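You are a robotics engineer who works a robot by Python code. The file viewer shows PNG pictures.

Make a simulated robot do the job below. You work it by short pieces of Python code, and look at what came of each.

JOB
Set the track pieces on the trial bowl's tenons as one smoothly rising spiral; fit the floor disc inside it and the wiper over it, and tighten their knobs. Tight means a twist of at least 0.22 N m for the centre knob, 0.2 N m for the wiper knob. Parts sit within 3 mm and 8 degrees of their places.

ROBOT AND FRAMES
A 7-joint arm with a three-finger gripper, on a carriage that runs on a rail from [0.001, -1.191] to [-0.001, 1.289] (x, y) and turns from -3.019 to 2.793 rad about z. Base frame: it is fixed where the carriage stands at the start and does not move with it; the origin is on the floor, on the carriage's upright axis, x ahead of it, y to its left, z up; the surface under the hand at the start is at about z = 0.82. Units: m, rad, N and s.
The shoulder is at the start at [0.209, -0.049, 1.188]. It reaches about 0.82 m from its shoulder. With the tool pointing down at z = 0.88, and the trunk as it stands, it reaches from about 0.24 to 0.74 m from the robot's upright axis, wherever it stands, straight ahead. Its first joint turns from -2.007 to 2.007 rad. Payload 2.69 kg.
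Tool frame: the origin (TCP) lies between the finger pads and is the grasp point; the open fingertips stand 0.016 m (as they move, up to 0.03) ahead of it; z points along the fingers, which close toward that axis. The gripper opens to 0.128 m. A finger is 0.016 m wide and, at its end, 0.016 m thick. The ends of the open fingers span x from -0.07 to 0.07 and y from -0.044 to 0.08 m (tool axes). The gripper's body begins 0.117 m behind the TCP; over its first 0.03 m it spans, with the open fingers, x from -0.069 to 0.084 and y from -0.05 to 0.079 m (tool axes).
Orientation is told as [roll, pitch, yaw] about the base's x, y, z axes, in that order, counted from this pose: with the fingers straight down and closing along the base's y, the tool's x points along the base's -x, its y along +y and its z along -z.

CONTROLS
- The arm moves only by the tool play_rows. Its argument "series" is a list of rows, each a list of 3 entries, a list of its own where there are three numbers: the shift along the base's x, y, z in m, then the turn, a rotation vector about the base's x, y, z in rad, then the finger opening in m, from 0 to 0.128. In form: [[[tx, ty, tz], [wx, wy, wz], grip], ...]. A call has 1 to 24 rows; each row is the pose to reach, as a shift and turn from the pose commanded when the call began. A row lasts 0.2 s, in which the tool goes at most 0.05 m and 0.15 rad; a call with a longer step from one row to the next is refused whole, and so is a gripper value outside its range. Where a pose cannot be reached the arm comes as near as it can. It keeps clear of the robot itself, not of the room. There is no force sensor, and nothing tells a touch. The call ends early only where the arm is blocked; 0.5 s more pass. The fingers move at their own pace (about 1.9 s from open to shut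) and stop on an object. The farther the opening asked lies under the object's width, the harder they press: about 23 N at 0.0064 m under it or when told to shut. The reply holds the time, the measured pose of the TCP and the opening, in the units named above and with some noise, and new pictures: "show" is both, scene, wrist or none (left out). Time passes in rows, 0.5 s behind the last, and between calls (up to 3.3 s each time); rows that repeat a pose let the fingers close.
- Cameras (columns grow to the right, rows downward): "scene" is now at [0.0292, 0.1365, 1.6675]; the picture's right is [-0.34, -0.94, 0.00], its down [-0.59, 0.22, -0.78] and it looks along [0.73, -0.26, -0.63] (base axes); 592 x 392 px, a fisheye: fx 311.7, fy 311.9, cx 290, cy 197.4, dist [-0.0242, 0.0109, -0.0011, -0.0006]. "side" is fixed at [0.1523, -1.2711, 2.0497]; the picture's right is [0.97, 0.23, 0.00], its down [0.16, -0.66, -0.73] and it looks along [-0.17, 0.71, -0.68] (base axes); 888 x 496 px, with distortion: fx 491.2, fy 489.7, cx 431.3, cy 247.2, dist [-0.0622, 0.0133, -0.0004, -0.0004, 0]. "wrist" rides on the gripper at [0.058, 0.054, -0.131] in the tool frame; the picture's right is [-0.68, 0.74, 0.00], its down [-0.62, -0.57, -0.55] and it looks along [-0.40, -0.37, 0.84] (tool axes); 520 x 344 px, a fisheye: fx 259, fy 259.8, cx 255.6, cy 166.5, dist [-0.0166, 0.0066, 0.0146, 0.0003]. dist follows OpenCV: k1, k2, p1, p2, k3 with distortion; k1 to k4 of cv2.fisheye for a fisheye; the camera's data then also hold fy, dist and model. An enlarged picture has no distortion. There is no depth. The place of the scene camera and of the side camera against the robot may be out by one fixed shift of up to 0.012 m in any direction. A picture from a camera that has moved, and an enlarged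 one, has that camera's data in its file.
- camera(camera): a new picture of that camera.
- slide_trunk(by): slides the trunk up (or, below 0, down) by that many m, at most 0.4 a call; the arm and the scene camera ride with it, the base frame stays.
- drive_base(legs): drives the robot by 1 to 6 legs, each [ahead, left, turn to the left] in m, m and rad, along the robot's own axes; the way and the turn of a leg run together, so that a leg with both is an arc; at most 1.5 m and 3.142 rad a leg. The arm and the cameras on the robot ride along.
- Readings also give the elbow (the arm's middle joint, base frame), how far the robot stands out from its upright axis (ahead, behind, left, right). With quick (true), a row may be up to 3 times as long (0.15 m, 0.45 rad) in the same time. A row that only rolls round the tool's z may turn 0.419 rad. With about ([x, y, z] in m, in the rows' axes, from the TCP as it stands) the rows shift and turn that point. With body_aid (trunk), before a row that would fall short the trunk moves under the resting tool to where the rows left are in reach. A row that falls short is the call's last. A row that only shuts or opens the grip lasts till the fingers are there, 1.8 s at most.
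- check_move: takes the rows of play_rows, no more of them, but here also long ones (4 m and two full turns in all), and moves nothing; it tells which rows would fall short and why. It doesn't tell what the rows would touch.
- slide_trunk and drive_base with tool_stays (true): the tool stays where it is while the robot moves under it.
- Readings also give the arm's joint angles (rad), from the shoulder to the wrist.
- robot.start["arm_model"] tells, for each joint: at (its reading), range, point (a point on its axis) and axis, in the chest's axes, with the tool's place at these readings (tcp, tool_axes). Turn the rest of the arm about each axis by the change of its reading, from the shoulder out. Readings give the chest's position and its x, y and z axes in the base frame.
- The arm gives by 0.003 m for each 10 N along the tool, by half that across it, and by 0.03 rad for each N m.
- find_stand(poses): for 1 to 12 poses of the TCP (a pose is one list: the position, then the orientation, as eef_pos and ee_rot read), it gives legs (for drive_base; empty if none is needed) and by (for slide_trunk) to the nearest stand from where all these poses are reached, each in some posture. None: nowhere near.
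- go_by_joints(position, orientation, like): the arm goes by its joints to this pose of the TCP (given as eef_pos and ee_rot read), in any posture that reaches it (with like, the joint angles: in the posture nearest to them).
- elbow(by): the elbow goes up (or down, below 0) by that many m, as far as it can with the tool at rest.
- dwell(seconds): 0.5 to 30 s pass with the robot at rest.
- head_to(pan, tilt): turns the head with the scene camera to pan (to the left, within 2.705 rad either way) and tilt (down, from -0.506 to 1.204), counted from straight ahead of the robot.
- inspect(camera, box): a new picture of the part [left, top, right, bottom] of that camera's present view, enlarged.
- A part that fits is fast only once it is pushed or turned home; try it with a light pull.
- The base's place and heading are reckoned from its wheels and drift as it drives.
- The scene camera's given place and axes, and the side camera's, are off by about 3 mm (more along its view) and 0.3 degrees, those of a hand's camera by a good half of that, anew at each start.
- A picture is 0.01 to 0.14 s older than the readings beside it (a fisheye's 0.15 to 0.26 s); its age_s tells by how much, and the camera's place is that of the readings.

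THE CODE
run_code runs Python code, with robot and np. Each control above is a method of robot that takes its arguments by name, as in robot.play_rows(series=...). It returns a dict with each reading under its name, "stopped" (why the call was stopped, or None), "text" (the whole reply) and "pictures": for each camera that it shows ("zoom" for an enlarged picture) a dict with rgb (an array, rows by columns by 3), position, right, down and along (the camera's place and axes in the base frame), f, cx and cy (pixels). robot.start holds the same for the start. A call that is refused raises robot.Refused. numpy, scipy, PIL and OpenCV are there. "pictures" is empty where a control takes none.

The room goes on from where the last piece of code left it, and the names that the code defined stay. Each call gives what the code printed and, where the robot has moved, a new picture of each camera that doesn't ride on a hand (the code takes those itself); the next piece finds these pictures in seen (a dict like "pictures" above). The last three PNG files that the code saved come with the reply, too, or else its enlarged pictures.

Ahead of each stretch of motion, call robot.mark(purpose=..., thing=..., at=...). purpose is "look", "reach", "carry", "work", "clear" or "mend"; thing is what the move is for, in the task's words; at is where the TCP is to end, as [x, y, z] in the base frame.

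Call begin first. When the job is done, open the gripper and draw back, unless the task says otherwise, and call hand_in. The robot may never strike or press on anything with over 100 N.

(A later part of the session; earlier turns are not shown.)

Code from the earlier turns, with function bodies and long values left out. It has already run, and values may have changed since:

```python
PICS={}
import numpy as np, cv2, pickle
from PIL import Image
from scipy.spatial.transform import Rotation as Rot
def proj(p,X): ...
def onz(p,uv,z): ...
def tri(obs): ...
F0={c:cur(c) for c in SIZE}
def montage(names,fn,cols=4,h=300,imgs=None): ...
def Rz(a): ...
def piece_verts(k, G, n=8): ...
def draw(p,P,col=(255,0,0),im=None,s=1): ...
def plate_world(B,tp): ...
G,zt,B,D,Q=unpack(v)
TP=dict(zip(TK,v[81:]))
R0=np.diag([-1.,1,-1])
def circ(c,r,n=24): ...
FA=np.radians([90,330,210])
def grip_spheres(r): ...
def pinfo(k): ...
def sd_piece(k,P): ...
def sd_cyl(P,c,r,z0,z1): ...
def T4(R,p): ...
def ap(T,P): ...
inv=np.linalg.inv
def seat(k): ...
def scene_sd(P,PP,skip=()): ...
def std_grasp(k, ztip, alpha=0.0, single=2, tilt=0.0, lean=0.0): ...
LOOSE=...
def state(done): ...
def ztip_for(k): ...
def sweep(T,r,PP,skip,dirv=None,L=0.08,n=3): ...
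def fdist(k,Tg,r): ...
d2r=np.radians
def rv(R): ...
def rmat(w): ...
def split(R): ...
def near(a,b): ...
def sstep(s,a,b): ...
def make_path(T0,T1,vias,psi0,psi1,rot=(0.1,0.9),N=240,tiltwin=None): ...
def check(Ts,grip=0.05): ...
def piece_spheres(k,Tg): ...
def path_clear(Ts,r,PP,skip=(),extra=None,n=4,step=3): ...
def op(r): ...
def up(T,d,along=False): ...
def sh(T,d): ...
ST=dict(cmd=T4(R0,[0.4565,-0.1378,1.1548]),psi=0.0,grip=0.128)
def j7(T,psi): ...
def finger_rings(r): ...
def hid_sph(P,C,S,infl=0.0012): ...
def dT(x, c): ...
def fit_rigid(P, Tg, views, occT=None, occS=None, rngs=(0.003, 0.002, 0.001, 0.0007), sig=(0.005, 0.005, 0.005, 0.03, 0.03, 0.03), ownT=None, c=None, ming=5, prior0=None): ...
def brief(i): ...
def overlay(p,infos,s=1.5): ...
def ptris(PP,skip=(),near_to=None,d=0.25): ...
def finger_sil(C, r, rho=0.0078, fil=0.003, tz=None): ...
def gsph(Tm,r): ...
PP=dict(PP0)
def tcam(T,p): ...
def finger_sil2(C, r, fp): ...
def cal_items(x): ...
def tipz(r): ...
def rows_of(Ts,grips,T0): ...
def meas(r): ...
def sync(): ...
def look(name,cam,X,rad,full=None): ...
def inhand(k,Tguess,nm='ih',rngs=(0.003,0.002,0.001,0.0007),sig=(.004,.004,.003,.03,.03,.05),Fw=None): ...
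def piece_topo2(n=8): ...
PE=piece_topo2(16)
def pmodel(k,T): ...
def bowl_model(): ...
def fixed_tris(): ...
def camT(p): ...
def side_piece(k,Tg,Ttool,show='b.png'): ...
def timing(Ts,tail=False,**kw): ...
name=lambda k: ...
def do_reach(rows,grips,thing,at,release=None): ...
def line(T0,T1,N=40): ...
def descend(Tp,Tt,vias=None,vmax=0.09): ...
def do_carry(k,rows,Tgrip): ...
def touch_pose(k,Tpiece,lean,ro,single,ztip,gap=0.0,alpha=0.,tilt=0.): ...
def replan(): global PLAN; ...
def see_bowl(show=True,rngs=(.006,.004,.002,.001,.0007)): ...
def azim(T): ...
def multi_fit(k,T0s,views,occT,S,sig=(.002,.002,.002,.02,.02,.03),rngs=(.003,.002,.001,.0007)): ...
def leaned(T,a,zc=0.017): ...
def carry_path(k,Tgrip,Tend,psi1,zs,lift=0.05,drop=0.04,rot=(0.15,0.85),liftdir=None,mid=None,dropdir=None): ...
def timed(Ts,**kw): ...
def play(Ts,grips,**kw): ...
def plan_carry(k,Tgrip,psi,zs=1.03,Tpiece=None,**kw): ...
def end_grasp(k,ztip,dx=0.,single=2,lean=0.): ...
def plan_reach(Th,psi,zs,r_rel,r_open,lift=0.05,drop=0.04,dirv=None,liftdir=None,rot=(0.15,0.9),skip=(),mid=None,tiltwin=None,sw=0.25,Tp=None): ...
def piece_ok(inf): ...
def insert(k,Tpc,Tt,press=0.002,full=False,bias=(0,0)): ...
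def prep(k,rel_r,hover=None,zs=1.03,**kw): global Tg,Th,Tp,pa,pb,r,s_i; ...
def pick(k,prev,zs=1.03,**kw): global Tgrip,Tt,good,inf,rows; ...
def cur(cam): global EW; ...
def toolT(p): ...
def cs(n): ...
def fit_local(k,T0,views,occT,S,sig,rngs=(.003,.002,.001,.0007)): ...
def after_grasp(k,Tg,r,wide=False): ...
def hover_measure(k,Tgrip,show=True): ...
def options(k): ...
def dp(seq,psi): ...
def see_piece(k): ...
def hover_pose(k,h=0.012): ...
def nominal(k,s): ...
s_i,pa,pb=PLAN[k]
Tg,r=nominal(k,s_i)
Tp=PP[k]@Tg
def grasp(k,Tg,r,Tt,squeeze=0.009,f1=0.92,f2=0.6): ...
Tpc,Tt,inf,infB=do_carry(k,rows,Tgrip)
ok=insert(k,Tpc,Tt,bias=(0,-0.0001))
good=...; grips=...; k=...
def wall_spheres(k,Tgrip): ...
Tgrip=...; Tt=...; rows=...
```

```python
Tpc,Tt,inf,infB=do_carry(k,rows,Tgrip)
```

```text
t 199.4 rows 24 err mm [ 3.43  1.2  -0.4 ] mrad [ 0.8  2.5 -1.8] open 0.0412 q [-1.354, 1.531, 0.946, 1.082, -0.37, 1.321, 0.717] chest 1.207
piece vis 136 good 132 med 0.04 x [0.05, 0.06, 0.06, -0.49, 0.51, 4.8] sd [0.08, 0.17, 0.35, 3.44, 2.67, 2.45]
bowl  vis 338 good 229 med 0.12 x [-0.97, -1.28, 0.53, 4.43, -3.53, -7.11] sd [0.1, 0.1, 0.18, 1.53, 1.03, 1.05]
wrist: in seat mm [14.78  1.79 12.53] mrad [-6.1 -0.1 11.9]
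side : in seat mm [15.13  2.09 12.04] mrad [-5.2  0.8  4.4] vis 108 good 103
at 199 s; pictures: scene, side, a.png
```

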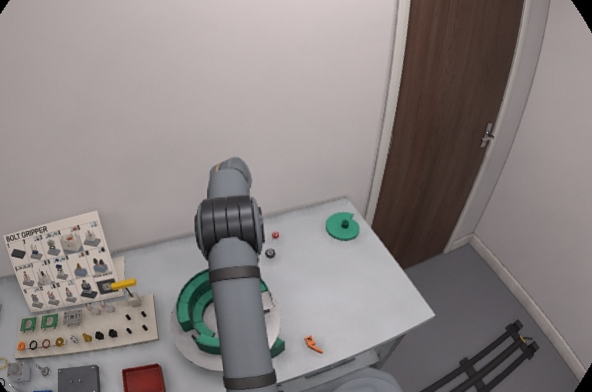

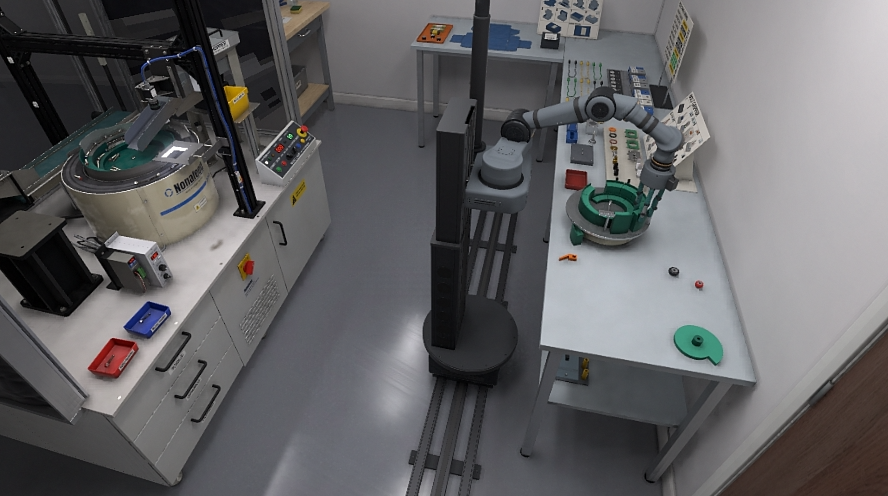

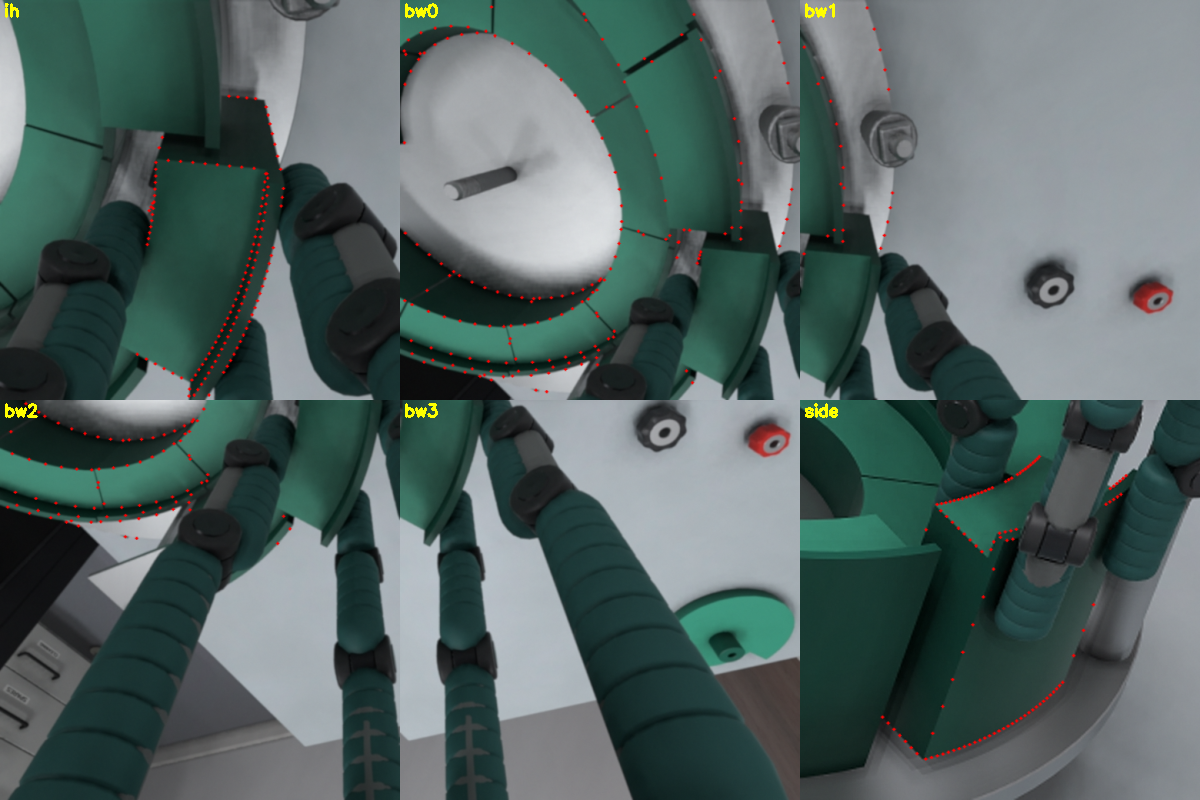

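```python
KEEP={}
def keep(nm,X,rad,Tt):
    Fw=cur('wrist'); p=look('tmp','wrist',X,rad,Fw)
    if p is None: return
    KEEP[nm]=tcam(Tt@inv(toolT(Fw)),cs('tmp')); return KEEP[nm]
WP=B[:3]+[0.141,-0.0375,0.089]
keep('post_a',WP+[0,0,0.01],0.015,Tt); keep('kb_a',[0.7037,0.0768,0.835],0.025,Tt); keep('kr_a',[0.7828,0.0312,0.835],0.025,Tt); keep('cp_a',B[:3]+[0,0,0.035],0.025,Tt)
ok=insert(k,Tpc,Tt,full=True,bias=(0.0003,0.0002))
keep('post_b',WP+[0,0,0.01],0.015,up(ST['cmd'],0.0018))
montage(['post_a','post_b','kb_a','kr_a'],'b.png',cols=2,h=520,imgs=[KEEP[n]['rgb'] for n in ['post_a','post_b','kb_a','kr_a']])
```

```text
t 201.1 rows 8 err mm [-1.35  0.08  1.62] mrad [ 3.9 -1.3 -9.8] open 0.0406 q [-1.426, 1.59, 0.949, 1.131, -0.344, 1.253, 0.761] chest 1.2071
moved [-15.2   9.4 -13. ] asked [-12.    8.8 -14.2]
piece vis 113 good 110 med 0.03 x [-0.05, 0.04, 0.16, -3.87, -1.95, 2.06] sd [0.09, 0.27, 0.46, 8.64, 4.35, 2.96]
bowl  vis 320 good 239 med 0.11 x [0.99, 0.05, -1.68, 4.73, -1.59, 8.19] sd [0.1, 0.09, 0.17, 1.35, 0.99, 0.92]
wrist: in seat mm [-0.29 -0.75 -0.16] mrad [-8.4 -4.2 -6.1]
side : in seat mm [-0.23 -0.7  -0.32] mrad [-2.8 -0.9 -5.9] vis 96 good 84
SEATED
at 201 s; pictures: scene, side, a.png, b.png
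```

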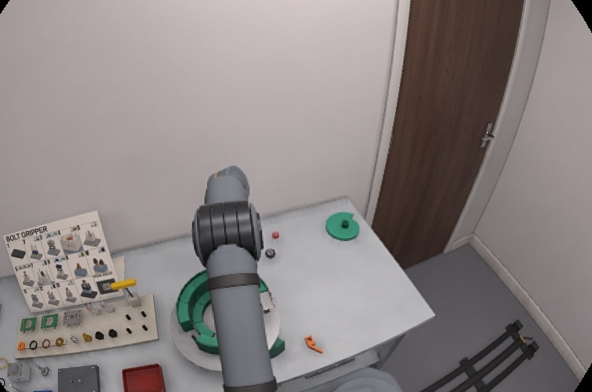

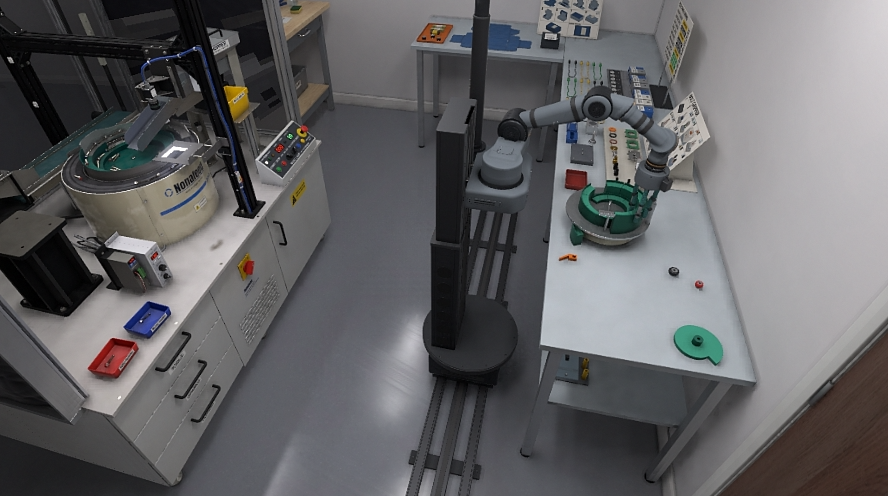

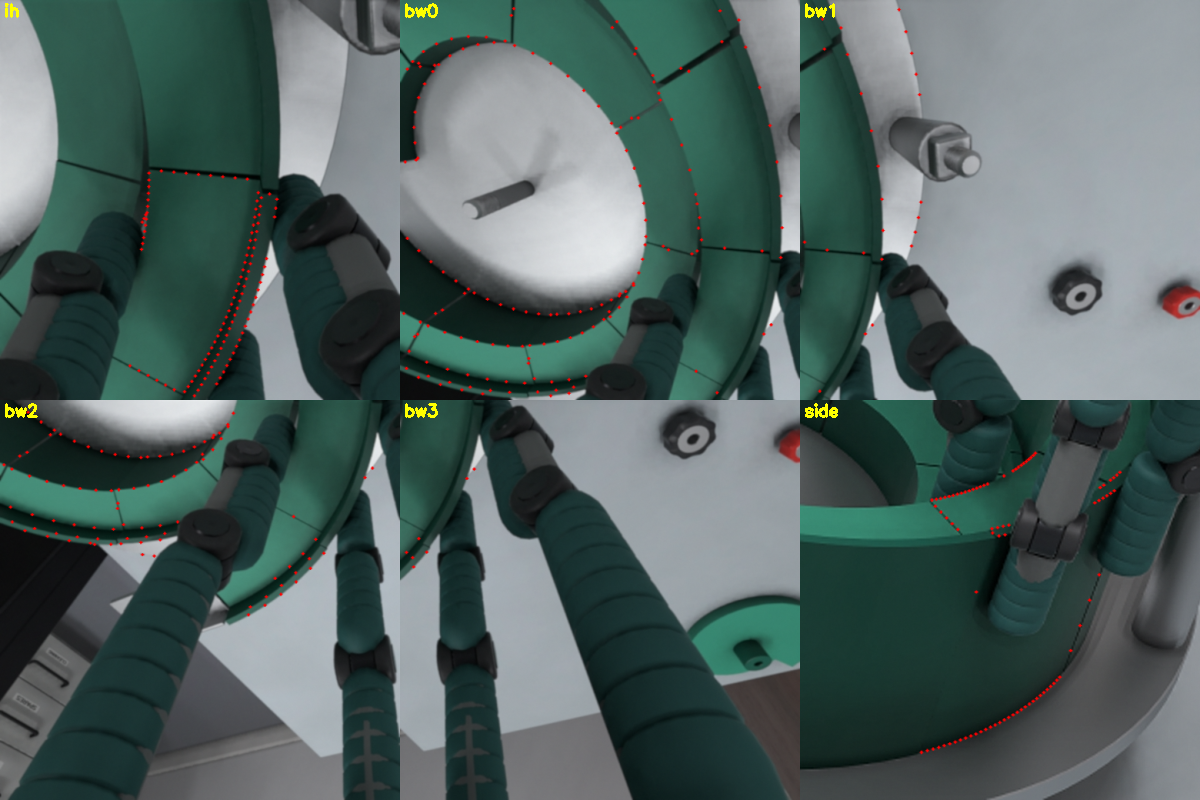

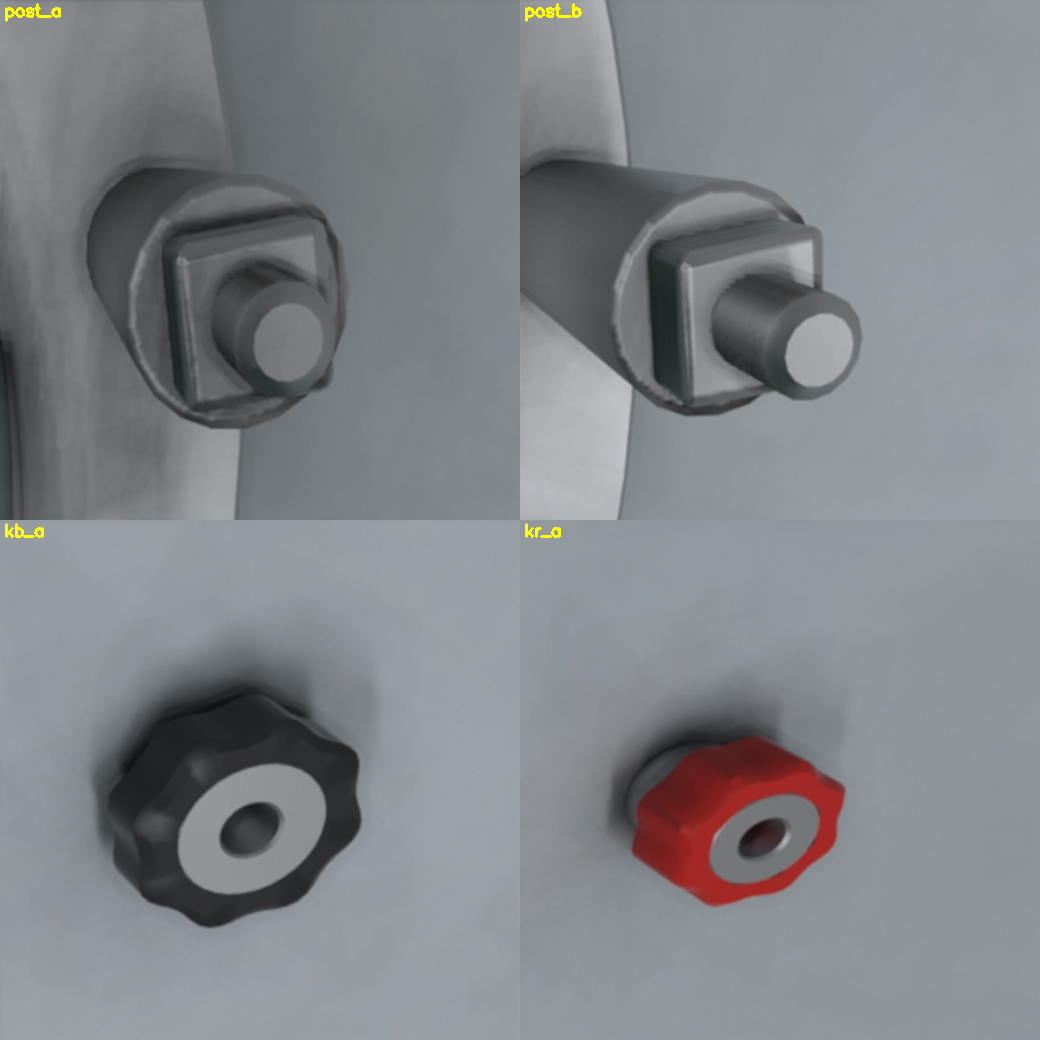

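```python
LOOSE['wip']=(np.array([0.352,0.075,zt]),0.018,0.014); LOOSE['wip2']=(np.array([0.32,0.065,zt]),0.02,0.014)
def contacts(k,Tg,r):
    S=grip_spheres(r); Pl=ap(Tg,S[:,:3]); d=sd_piece(k,Pl)-S[:,3]; out=[]
    for i in range(3):
        I=np.nonzero(S[:,4]==i)[0]; j=I[d[I].argmin()]; out.append((round(d[j]*1000,1),round(Pl[j,1]*1000),round(Pl[j,2]*1000)))
    return out
def std_tilt(k,zc,alpha,tilt,single,lean=0.):
    # fingertip centre (not the contact middle) at height zc and arc angle alpha
    Tg,r=std_grasp(k,0.02,alpha,single,tilt=tilt,lean=lean); T0,_=std_grasp(k,0.02,alpha,single)
    Tg[:3,3]=np.r_[T0[:2,3],zc]-Tg[:3,2]*tipz(r); return Tg,r
resu=[]
for tilt in (30,35,40,45,50,55,60):
  for al in (-4,0,3,6,9):
    for zc in (0.022,0.026,0.03,0.034,0.038):
        Tg,r=std_tilt(9,zc,d2r(al),d2r(tilt),0)
        a=sweep(PP[9]@Tg,r+0.0035,PP,(9,),L=0.05,n=3)
        resu.append((a[0][0],tilt,al,zc,a,contacts(9,Tg,r)))
resu.sort(key=lambda x:-x[0])
for x in resu[:25]: print(x)
look('s','side',PP[9][:3,3]+[0.02,0,0.03],0.06,F0['side']); ps=cs('s')
Image.fromarray(draw(ps,np.vstack([circ([B[0],B[1],z],0.12,90) for z in (zt,zt+0.02)]+[circ([B[0],B[1],B[2]-0.007],0.156,120),ap(PP[9],piece_verts(9,G,4))]),s=1.5)).save('a.png')
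```

```text
(0.3, 60, 3, 0.03, [(0.3, 'table'), (0.9, 'plate'), (4.6, 'base')], [(np.float64(-2.6), 24, 42), (np.float64(-2.5), 9, 60), (np.float64(-1.4), 22, 11)])
(0.3, 60, 6, 0.03, [(0.3, 'table'), (1.3, 'plate'), (6.6, 'base')], [(np.float64(-1.5), 24, 40), (np.float64(-2.5), 15, 60), (np.float64(-1.4), 28, 11)])
(0.3, 60, 9, 0.03, [(0.3, 'table'), (1.6, 'plate'), (7.9, 'wip')], [(np.float64(-0.7), 21, 36), (np.float64(-2.5), 21, 60), (np.float64(-1.4), 34, 11)])
(0.0, 60, 0, 0.03, [(0.0, 'plate'), (0.3, 'table'), (2.5, 'base')], [(np.float64(-3.7), 23, 44), (np.float64(-2.5), 2, 60), (np.float64(-1.4), 16, 11)])
(-1.1, 60, -4, 0.03, [(-1.1, 'plate'), (-0.4, 'base'), (0.3, 'table')], [(np.float64(-5.7), 25, 48), (np.float64(-2.5), -6, 60), (np.float64(-1.4), 7, 11)])
(-1.9, 60, 9, 0.034, [(-1.9, 'plate'), (4.3, 'table'), (8.5, 'base')], [(np.float64(-0.7), 21, 40), (np.float64(-2.4), 15, 60), (np.float64(-1.4), 34, 15)])
(-2.0, 55, 3, 0.026, [(-2.0, 'table'), (-1.9, 'plate'), (4.5, 'base')], [(np.float64(-2.4), 23, 40), (np.float64(-2.5), 6, 56), (np.float64(-1.2), 23, 9)])
(-2.0, 55, 6, 0.026, [(-2.0, 'table'), (-1.1, 'plate'), (6.5, 'base')], [(np.float64(-1.6), 23, 37), (np.float64(-2.5), 13, 56), (np.float64(-1.2), 29, 9)])
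(-2.0, 55, 9, 0.026, [(-2.0, 'table'), (-0.4, 'plate'), (8.4, 'base')], [(np.float64(-0.8), 24, 35), (np.float64(-2.5), 19, 56), (np.float64(-0.6), 35, 9)])
(-2.4, 60, 6, 0.034, [(-2.4, 'plate'), (4.3, 'table'), (6.6, 'base')], [(np.float64(-1.5), 24, 44), (np.float64(-2.4), 8, 60), (np.float64(-1.4), 28, 15)])
(-2.6, 55, 0, 0.026, [(-2.6, 'plate'), (-2.0, 'table'), (2.4, 'base')], [(np.float64(-3.7), 25, 44), (np.float64(-2.5), 0, 56), (np.float64(-1.2), 17, 9)])
(-2.8, 60, 3, 0.034, [(-2.8, 'plate'), (4.3, 'table'), (4.6, 'base')], [(np.float64(-2.6), 24, 46), (np.float64(-2.4), 5, 62), (np.float64(-1.4), 22, 15)])
(-3.0, 60, -4, 0.034, [(-3.0, 'plate'), (-0.4, 'base'), (4.3, 'table')], [(np.float64(-4.8), 25, 52), (np.float64(-2.5), -10, 62), (np.float64(-1.4), 7, 15)])
(-3.0, 60, 0, 0.034, [(-3.0, 'plate'), (2.5, 'base'), (4.3, 'table')], [(np.float64(-3.7), 23, 48), (np.float64(-2.4), -1, 62), (np.float64(-1.4), 16, 15)])
(-3.1, 55, 9, 0.03, [(-3.1, 'plate'), (2.0, 'table'), (8.4, 'base')], [(np.float64(-0.8), 24, 39), (np.float64(-2.5), 19, 60), (np.float64(-0.6), 35, 13)])
(-3.2, 55, 3, 0.03, [(-3.2, 'plate'), (2.0, 'table'), (4.5, 'base')], [(np.float64(-2.4), 23, 44), (np.float64(-2.5), 6, 60), (np.float64(-1.2), 23, 13)])
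(-3.2, 55, 6, 0.03, [(-3.2, 'plate'), (2.0, 'table'), (6.5, 'base')], [(np.float64(-1.6), 23, 41), (np.float64(-2.5), 13, 60), (np.float64(-1.2), 29, 13)])
(-3.5, 55, -4, 0.026, [(-3.5, 'plate'), (-2.0, 'table'), (-0.6, 'base')], [(np.float64(-5.3), 23, 47), (np.float64(-2.5), -9, 56), (np.float64(-1.2), 9, 9)])
(-3.7, 60, -4, 0.026, [(-3.7, 'table'), (-0.4, 'base'), (2.1, 'plate')], [(np.float64(-5.7), 25, 44), (np.float64(-2.5), -6, 56), (np.float64(-1.4), 7, 7)])
(-3.7, 60, 0, 0.026, [(-3.7, 'table'), (2.5, 'base'), (2.9, 'plate')], [(np.float64(-3.7), 23, 40), (np.float64(-2.5), 2, 56), (np.float64(-1.4), 16, 7)])
(-3.7, 60, 3, 0.026, [(-3.7, 'table'), (3.5, 'plate'), (4.6, 'base')], [(np.float64(-2.6), 24, 38), (np.float64(-2.5), 9, 56), (np.float64(-1.4), 22, 7)])
(-3.7, 60, 6, 0.026, [(-3.7, 'table'), (4.1, 'plate'), (5.7, 'wip')], [(np.float64(-1.5), 24, 36), (np.float64(-2.5), 15, 56), (np.float64(-1.4), 28, 7)])
(-3.7, 60, 9, 0.026, [(-3.7, 'table'), (4.6, 'plate'), (4.6, 'wip')], [(np.float64(-0.7), 21, 32), (np.float64(-2.5), 21, 56), (np.float64(-1.4), 34, 7)])
(-3.8, 60, 9, 0.038, [(-3.8, 'plate'), (8.3, 'table'), (8.5, 'base')], [(np.float64(-0.7), 21, 44), (np.float64(-2.0), 10, 60), (np.float64(-1.4), 34, 19)])
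(-4.0, 50, 6, 0.022, [(-4.0, 'table'), (-3.6, 'plate'), (6.4, 'base')], [(np.float64(-1.5), 22, 35), (np.float64(-2.5), 13, 54), (np.float64(-1.0), 31, 6)])
at 201 s; pictures: a.png
```

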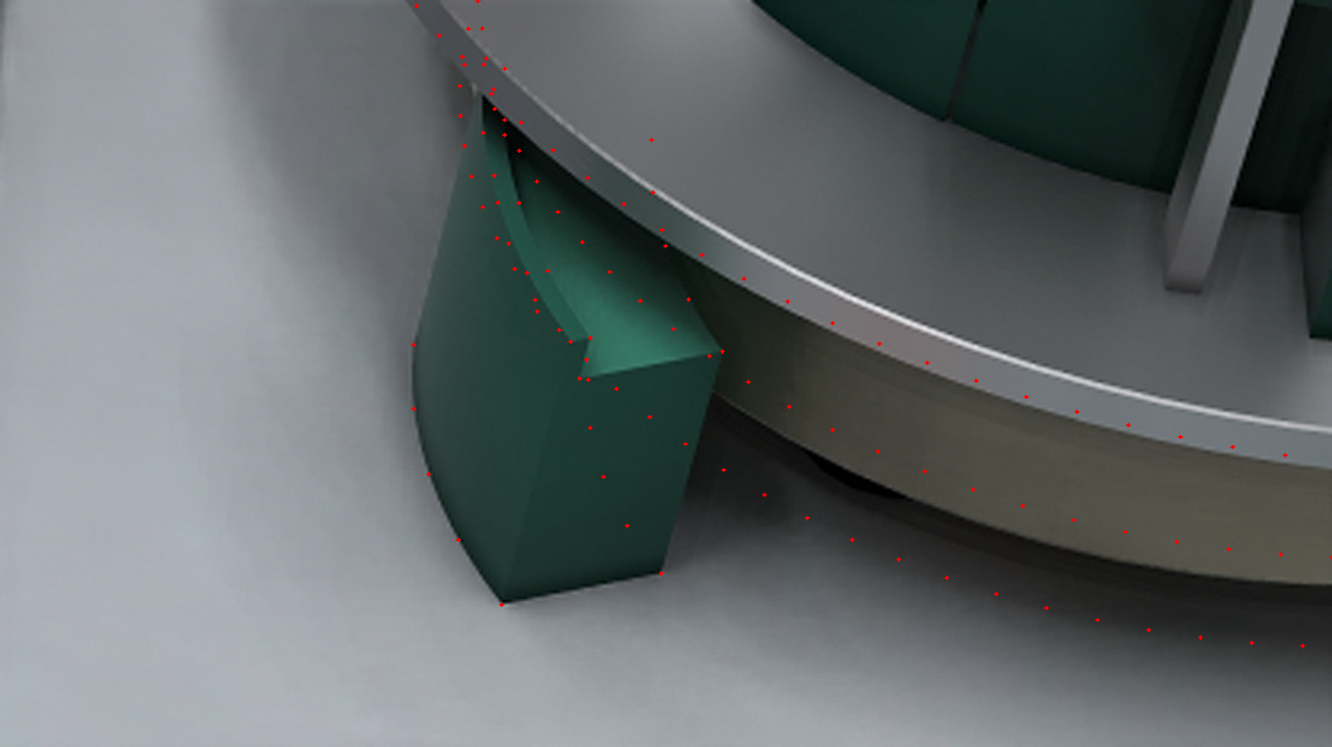

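```python
def lip_pinch(k,dend,tilt,single=2,gapz=0.0006):
    rm,ha,h,b=pinfo(k); Rc=np.hypot(rm,b); Rl=Rc+G['w']/2-G['lt']/2; r=(G['lt']+0.016)/np.sqrt(3); a=np.arctan2(b,rm)+ha-dend/Rl
    c=np.array([-rm+Rl*np.cos(a),-b+Rl*np.sin(a),0]); zt_=h-G['dh']*(ha-dend/Rl)/(2*ha)+gapz+0.0045*np.sin(tilt)+0.0035*(1-np.cos(tilt))
    R=Rz(a)@Rot.from_rotvec([-tilt,0,0]).as_matrix()@Rz(FA[single]-np.pi+np.pi/2)@R0
    e=R@np.array([np.cos(FA[single]),np.sin(FA[single]),0])
    return T4(R,c+[0,0,zt_]+e*r/2-R[:,2]*tipz(r)),r
for dend in (0.006,0.008,0.010):
  for tilt in (0,10,15,20,30):
    Tg,r=lip_pinch(9,dend,d2r(tilt)); print(dend,tilt,round(op(r),4),sweep(PP[9]@Tg,r+0.003,PP,(9,),L=0.05,n=2),[tuple(float(y) for y in x) for x in contacts(9,Tg,r)])
print('table edge',onz(cs('sd_all2'),[[193,390],[214,110]],zt))
Tg,r=std_grasp(9,0.038,0,1)
for ang in (225,240,255):
  for dist in (0.045,0.055,0.065):
    T=sh(PP[9],dist*np.array([np.cos(d2r(ang)),np.sin(d2r(ang)),0])); V=ap(T,piece_verts(9,G))
    print(ang,dist,T[:2,3],sweep(T@Tg,r+0.005,PP,(9,),n=2),'piece xmin %.3f ymin %.3f'%(V[:,0].min(),V[:,1].min()))
```

```text
0.006 0 0.0066 [(-3.0, 'plate'), (27.1, 'chute')] [(-0.0, 25.0, 59.0), (0.0, 30.0, 59.0), (3.8, 44.0, 59.0)]
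0.006 10 0.0066 [(-1.6, 'plate'), (22.9, 'chute')] [(-0.0, 26.0, 59.0), (0.1, 32.0, 59.0), (4.2, 40.0, 53.0)]
0.006 15 0.0066 [(-1.0, 'plate'), (18.3, 'chute')] [(-0.0, 27.0, 60.0), (0.1, 32.0, 60.0), (4.2, 40.0, 52.0)]
0.006 20 0.0066 [(-0.3, 'plate'), (17.1, 'chute')] [(0.0, 27.0, 60.0), (0.2, 33.0, 60.0), (4.2, 40.0, 52.0)]
0.006 30 0.0066 [(1.1, 'plate'), (25.1, 'chute')] [(0.0, 29.0, 60.0), (0.2, 30.0, 57.0), (3.8, 39.0, 50.0)]
0.008 0 0.0066 [(-3.7, 'plate'), (27.5, 'chute')] [(-0.0, 23.0, 59.0), (0.0, 28.0, 59.0), (1.8, 42.0, 59.0)]
0.008 10 0.0066 [(-2.3, 'plate'), (23.2, 'chute')] [(-0.0, 24.0, 60.0), (0.1, 29.0, 60.0), (2.2, 38.0, 53.0)]
0.008 15 0.0066 [(-1.7, 'plate'), (19.1, 'chute')] [(-0.0, 25.0, 60.0), (0.1, 30.0, 60.0), (2.2, 38.0, 52.0)]
0.008 20 0.0066 [(-1.0, 'plate'), (17.5, 'chute')] [(0.0, 26.0, 60.0), (0.1, 31.0, 60.0), (2.2, 38.0, 52.0)]
0.008 30 0.0066 [(0.4, 'plate'), (25.0, 'chute')] [(0.1, 27.0, 61.0), (0.2, 28.0, 57.0), (1.8, 38.0, 50.0)]
0.01 0 0.0066 [(-4.5, 'plate'), (27.9, 'chute')] [(-0.0, 21.0, 59.0), (0.0, 26.0, 59.0), (-0.3, 36.0, 54.0)]
0.01 10 0.0066 [(-3.1, 'plate'), (23.3, 'chute')] [(-0.0, 23.0, 60.0), (0.1, 27.0, 60.0), (0.2, 36.0, 53.0)]
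0.01 15 0.0066 [(-2.4, 'plate'), (20.0, 'chute')] [(0.0, 23.0, 60.0), (0.1, 28.0, 60.0), (0.2, 36.0, 52.0)]
0.01 20 0.0066 [(-1.7, 'plate'), (18.0, 'chute')] [(0.0, 24.0, 60.0), (0.1, 29.0, 60.0), (0.2, 36.0, 52.0)]
0.01 30 0.0066 [(-0.3, 'plate'), (24.8, 'chute')] [(0.1, 25.0, 61.0), (0.2, 26.0, 57.0), (-0.2, 36.0, 51.0)]
table edge [[ 0.2674 -0.3309  0.821 ]
 [ 0.2629  0.2946  0.821 ]]
225 0.045 [0.3271 0.1509] [(-0.2, 'plate'), (36.0, 'wip2')] piece xmin 0.309 ymin 0.117
225 0.055 [0.3201 0.1438] [(9.2, 'plate'), (32.2, 'wip2')] piece xmin 0.302 ymin 0.110
225 0.065 [0.313  0.1368] [(19.0, 'plate'), (30.0, 'wip2')] piece xmin 0.295 ymin 0.103
240 0.045 [0.3365 0.1438] [(-0.4, 'plate'), (30.8, 'wip2')] piece xmin 0.319 ymin 0.110
240 0.055 [0.3315 0.1351] [(9.0, 'plate'), (26.5, 'wip2')] piece xmin 0.314 ymin 0.101
240 0.065 [0.3265 0.1264] [(18.7, 'plate'), (24.3, 'wip2')] piece xmin 0.309 ymin 0.093
255 0.045 [0.3473 0.1393] [(-2.3, 'plate'), (25.2, 'chute')] piece xmin 0.329 ymin 0.105
255 0.055 [0.3447 0.1296] [(6.2, 'plate'), (25.0, 'wip2')] piece xmin 0.327 ymin 0.096
255 0.065 [0.3421 0.1199] [(15.6, 'plate'), (24.0, 'wip2')] piece xmin 0.324 ymin 0.086
at 201 s; pictures: none, as the robot has not moved
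```

```python
import inspect as _ins
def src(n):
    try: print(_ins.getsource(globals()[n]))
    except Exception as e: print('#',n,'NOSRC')
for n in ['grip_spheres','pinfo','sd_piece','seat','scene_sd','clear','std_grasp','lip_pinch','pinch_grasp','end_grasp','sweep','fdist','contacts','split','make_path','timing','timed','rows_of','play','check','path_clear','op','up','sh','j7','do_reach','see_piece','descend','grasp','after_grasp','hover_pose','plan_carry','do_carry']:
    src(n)
```

```text
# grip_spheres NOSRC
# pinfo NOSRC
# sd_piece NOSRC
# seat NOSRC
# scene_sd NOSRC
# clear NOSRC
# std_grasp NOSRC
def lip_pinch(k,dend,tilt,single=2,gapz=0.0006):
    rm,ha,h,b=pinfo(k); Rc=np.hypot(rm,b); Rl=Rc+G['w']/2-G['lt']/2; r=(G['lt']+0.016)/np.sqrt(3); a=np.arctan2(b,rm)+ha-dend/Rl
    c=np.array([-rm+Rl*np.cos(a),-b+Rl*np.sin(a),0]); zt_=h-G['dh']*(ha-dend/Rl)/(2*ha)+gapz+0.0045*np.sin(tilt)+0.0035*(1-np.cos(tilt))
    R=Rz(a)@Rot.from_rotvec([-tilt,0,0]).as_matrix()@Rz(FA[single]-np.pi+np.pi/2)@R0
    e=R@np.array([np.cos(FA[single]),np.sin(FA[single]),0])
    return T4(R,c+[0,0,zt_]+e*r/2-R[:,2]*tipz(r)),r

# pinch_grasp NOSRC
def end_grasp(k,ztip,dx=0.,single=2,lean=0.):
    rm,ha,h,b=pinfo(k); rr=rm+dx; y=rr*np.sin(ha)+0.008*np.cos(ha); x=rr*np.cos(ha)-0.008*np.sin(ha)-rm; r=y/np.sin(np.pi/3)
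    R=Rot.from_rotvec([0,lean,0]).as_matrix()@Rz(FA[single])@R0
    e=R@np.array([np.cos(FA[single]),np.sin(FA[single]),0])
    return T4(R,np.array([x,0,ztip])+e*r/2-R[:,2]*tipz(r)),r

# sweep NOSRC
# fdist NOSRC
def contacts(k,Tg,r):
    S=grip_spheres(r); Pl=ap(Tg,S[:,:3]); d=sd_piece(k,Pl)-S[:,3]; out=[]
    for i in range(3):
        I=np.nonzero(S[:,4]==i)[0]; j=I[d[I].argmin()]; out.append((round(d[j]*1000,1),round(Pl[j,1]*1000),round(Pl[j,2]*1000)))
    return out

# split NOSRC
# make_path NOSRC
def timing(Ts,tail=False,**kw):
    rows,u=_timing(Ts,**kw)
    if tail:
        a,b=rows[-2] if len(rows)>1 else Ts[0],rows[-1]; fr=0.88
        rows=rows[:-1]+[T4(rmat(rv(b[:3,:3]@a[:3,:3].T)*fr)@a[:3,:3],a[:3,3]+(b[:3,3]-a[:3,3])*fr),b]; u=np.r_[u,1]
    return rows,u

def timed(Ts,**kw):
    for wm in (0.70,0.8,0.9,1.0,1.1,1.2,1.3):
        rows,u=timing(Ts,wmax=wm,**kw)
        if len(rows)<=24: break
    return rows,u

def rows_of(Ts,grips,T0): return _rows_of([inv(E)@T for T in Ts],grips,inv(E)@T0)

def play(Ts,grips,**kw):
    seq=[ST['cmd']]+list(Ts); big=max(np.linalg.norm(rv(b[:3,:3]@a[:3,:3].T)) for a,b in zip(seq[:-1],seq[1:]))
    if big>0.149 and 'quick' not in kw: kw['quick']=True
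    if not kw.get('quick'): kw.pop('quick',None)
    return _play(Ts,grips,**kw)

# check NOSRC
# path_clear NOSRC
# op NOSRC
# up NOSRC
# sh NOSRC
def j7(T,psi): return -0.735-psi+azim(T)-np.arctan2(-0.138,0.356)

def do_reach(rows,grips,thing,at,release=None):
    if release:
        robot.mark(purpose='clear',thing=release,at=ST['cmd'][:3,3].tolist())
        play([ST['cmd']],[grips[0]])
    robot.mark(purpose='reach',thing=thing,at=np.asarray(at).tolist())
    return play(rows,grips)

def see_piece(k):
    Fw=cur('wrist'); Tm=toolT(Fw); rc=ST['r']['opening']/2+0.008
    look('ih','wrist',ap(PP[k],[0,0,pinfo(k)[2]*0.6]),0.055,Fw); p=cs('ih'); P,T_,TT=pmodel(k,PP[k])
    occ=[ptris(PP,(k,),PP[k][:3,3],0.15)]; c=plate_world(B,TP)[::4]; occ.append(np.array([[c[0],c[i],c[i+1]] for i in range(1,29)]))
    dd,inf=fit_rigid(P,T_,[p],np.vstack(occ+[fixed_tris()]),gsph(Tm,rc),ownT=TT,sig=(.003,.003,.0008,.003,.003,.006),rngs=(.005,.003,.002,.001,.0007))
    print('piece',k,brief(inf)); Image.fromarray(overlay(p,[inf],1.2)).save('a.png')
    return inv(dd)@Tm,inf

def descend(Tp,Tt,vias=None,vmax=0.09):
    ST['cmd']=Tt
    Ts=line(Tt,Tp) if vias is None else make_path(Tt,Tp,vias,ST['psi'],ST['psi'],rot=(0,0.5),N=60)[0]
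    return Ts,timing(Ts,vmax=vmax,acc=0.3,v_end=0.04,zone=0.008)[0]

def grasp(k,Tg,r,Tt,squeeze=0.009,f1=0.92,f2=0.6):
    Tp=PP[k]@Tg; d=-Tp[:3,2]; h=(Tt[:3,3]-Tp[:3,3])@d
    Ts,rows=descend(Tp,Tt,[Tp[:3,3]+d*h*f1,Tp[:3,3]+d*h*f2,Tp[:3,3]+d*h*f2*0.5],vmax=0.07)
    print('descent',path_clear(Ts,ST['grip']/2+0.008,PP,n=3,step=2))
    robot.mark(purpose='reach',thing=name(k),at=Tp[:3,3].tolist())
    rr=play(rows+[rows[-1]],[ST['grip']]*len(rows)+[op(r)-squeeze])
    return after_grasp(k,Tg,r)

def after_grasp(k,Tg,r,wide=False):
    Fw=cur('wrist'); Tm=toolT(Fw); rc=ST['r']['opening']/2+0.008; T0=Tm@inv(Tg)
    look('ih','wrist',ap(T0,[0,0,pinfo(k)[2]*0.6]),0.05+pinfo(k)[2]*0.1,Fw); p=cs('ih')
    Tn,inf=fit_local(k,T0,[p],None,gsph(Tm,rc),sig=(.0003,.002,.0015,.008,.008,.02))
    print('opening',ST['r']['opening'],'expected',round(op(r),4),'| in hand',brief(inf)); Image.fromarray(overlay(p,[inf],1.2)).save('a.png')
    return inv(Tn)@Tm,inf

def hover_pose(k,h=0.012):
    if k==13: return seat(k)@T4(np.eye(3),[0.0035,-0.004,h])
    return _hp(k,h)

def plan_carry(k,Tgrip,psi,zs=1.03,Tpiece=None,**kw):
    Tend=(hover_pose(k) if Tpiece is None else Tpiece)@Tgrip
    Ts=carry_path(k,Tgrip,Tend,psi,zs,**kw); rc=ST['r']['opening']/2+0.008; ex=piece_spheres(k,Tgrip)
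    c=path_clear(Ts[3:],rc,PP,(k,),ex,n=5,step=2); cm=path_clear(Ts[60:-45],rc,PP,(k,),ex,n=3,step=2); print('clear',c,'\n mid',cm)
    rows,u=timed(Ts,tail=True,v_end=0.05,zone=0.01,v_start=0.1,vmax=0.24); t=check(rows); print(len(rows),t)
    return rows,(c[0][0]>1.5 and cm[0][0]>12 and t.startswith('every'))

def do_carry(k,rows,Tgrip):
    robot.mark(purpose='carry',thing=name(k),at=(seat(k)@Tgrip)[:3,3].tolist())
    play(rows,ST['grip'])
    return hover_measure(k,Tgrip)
at 201 s; pictures: none, as the robot has not moved
```

```python
print(G); print(pinfo(9)); print(PP[9].round(4)); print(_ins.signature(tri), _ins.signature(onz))
Fs=cur('side'); Fc=cur('scene')
Image.fromarray(Fc['rgb']).resize((1184,784)).save('a.png')
X=ap(PP[9],[0,0,0.03])
look('p9s','side',X,0.08,Fs); look('p9c','scene',X,0.08,Fc)
P,T_,TT=pmodel(9,PP[9])
ims=[draw(cs(n),P[::3]) for n in ('p9s','p9c')]
montage(['p9s','p9c'],'b.png',cols=2,h=600,imgs=[np.asarray(i) for i in ims])
print(B, WP)
print(grip_spheres(0.02).shape)
```

```text
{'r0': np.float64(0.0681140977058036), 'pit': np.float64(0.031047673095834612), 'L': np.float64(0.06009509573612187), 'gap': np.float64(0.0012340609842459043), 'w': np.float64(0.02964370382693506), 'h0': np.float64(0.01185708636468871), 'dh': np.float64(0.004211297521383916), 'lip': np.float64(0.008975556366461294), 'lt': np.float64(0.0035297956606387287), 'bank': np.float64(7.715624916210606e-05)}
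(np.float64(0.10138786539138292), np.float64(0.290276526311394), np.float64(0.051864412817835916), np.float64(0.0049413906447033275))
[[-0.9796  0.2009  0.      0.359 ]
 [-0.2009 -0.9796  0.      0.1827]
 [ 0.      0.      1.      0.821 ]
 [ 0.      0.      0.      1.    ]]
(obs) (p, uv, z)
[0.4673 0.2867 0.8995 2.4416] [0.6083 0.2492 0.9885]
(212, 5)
at 201 s; pictures: a.png, b.png
```

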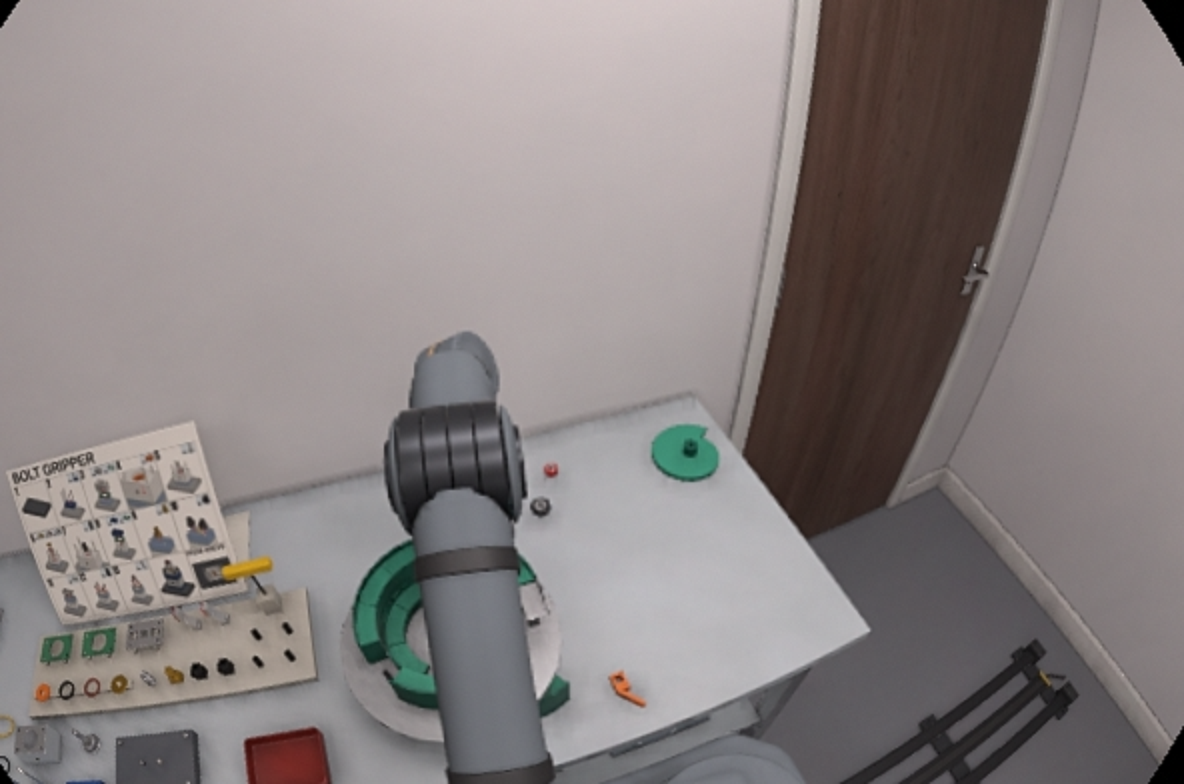

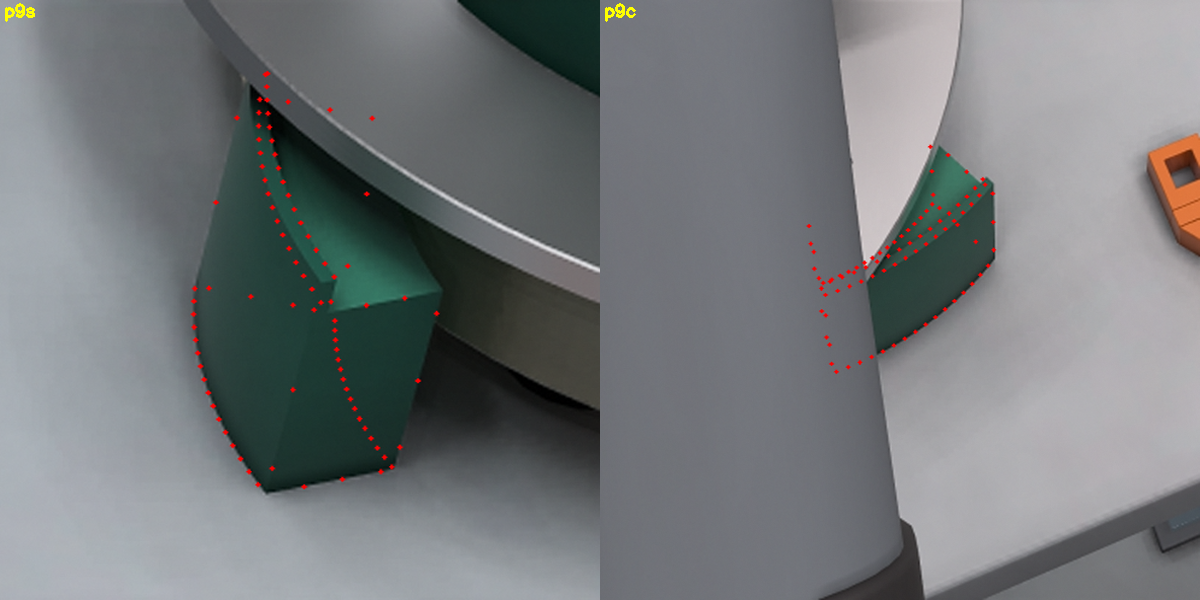

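```python
c=plate_world(B,TP)[::4]; PLT=np.array([[c[0],c[i],c[i+1]] for i in range(1,29)])
look('p9s','side',X,0.05,Fs); look('p9c','scene',X,0.05,Fc)
P,T_,TT=pmodel(9,PP[9])
dd,inf=fit_rigid(P,T_,[cs('p9s')],PLT,None,ownT=TT,sig=(.003,.003,.0005,.002,.002,.05),rngs=(.005,.003,.002,.001,.0007))
print(brief(inf))
a=overlay(cs('p9s'),[inf],1)
def wire(p,T,k,col=(255,0,0),im=None):
    im=(p['rgb'].copy() if im is None else im)
    V=ap(T,piece_verts(k,G,16)); uv=proj(p,V)
    for e in PE:
        cv2.line(im,tuple(np.round(uv[e[0]]*4).astype(int)),tuple(np.round(uv[e[1]]*4).astype(int)),col,1,cv2.LINE_AA,2)
    return im
montage(['p9s','p9s','p9c','p9c'],'a.png',cols=2,h=600,imgs=[a,wire(cs('p9s'),PP[9],9),PICS['p9c']['rgb'],wire(cs('p9c'),PP[9],9)])
```

```text
vis 167 good 133 med 0.03 x [0.05, 0.06, 0.02, -0.12, 0.11, 0.21] sd [0.1, 0.59, 0.48, 1.78, 1.28, 2.42]
Traceback (most recent call last):
  File "code97", line 13, in <module>
    montage(['p9s','p9s','p9c','p9c'],'a.png',cols=2,h=600,imgs=[a,wire(cs('p9s'),PP[9],9),PICS['p9c']['rgb'],wire(cs('p9c'),PP[9],9)])
                                                                   ~~~~^^^^^^^^^^^^^^^^^^^
  File "code97", line 11, in wire
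    cv2.line(im,tuple(np.round(uv[e[0]]*4).astype(int)),tuple(np.round(uv[e[1]]*4).astype(int)),col,1,cv2.LINE_AA,2)
                               ~~^^^^^^
IndexError: only integers, slices (`:`), ellipsis (`...`), numpy.newaxis (`None`) and integer or boolean arrays are valid indices
at 201 s; pictures: 603_zoom.png, 604_zoom.png
```

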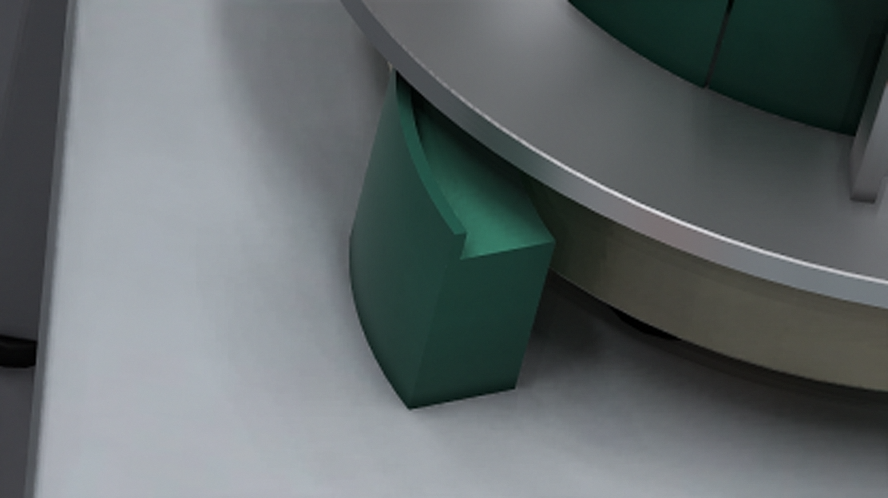

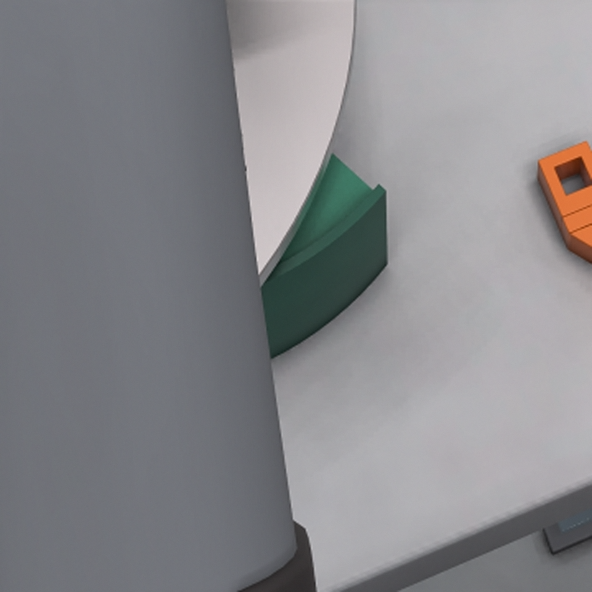

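```python
S=grip_spheres(0.013); I=S[:,4]==0
print((S[I][:,:4]*1000).round(1)[:30]); print(tipz(0.013))
def rim_sd(P):
    return sd_cyl(P,np.array([B[0],B[1],0]),0.156,0.8935,0.8995)
print(rim_sd(np.array([[B[0]+0.16,B[1],0.896]])))
Fw=cur('wrist'); Image.fromarray(Fw['rgb']).resize((1040,688)).save('a.png')
look('g','side',ST['cmd'][:3,3]+[0,0,0.03],0.09,Fs); Image.fromarray(PICS['g']['rgb']).save('b.png')
print(TP)
```

```text
[[  0.   17.5  21.9   3.5]
 [ -3.2  16.2  21.9   3.5]
 [ -4.5  13.   21.9   3.5]
 [ -3.2   9.8  21.9   3.5]
 [ -0.    8.5  21.9   3.5]
 [  3.2   9.8  21.9   3.5]
 [  4.5  13.   21.9   3.5]
 [  3.2  16.2  21.9   3.5]
 [  0.   13.   17.4   8. ]
 [  0.   13.   13.4   8. ]
 [  0.   13.    9.4   8. ]
 [  0.   13.    5.4   8. ]
 [  0.   13.    1.4   8. ]
 [  0.   13.   -2.6   8. ]
 [  0.   13.   -6.6   8. ]
 [  0.   13.  -10.6   8. ]
 [  0.   13.  -14.6   8. ]
 [  0.   13.  -18.6   8. ]
 [  0.   13.  -22.6   8. ]
 [  0.   13.  -26.6   8. ]
 [  0.   13.  -30.6   8. ]
 [  0.   13.  -34.6   8. ]
 [  0.   13.  -38.6   8. ]
 [  0.   13.  -42.6   8. ]
 [  0.   13.  -46.6   8. ]
 [  0.   13.  -50.6   8. ]
 [  0.   13.  -54.6   8. ]
 [  0.   13.  -58.6   8. ]]
0.025446678866258267
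[0.004]
{'lx': np.float64(0.007526459287889859), 'ly': np.float64(0.021514739579502215), 'h': np.float64(0.006104367912465484), 'dr': np.float64(-1.2345307657831189e-05), 'dyaw': np.float64(0.007208596097786076), 'R': np.float64(0.15574069997028633), 'px': np.float64(-0.0001258508684760803), 'py': np.float64(-0.00031807787220737474)}
at 201 s; pictures: a.png, b.png
```

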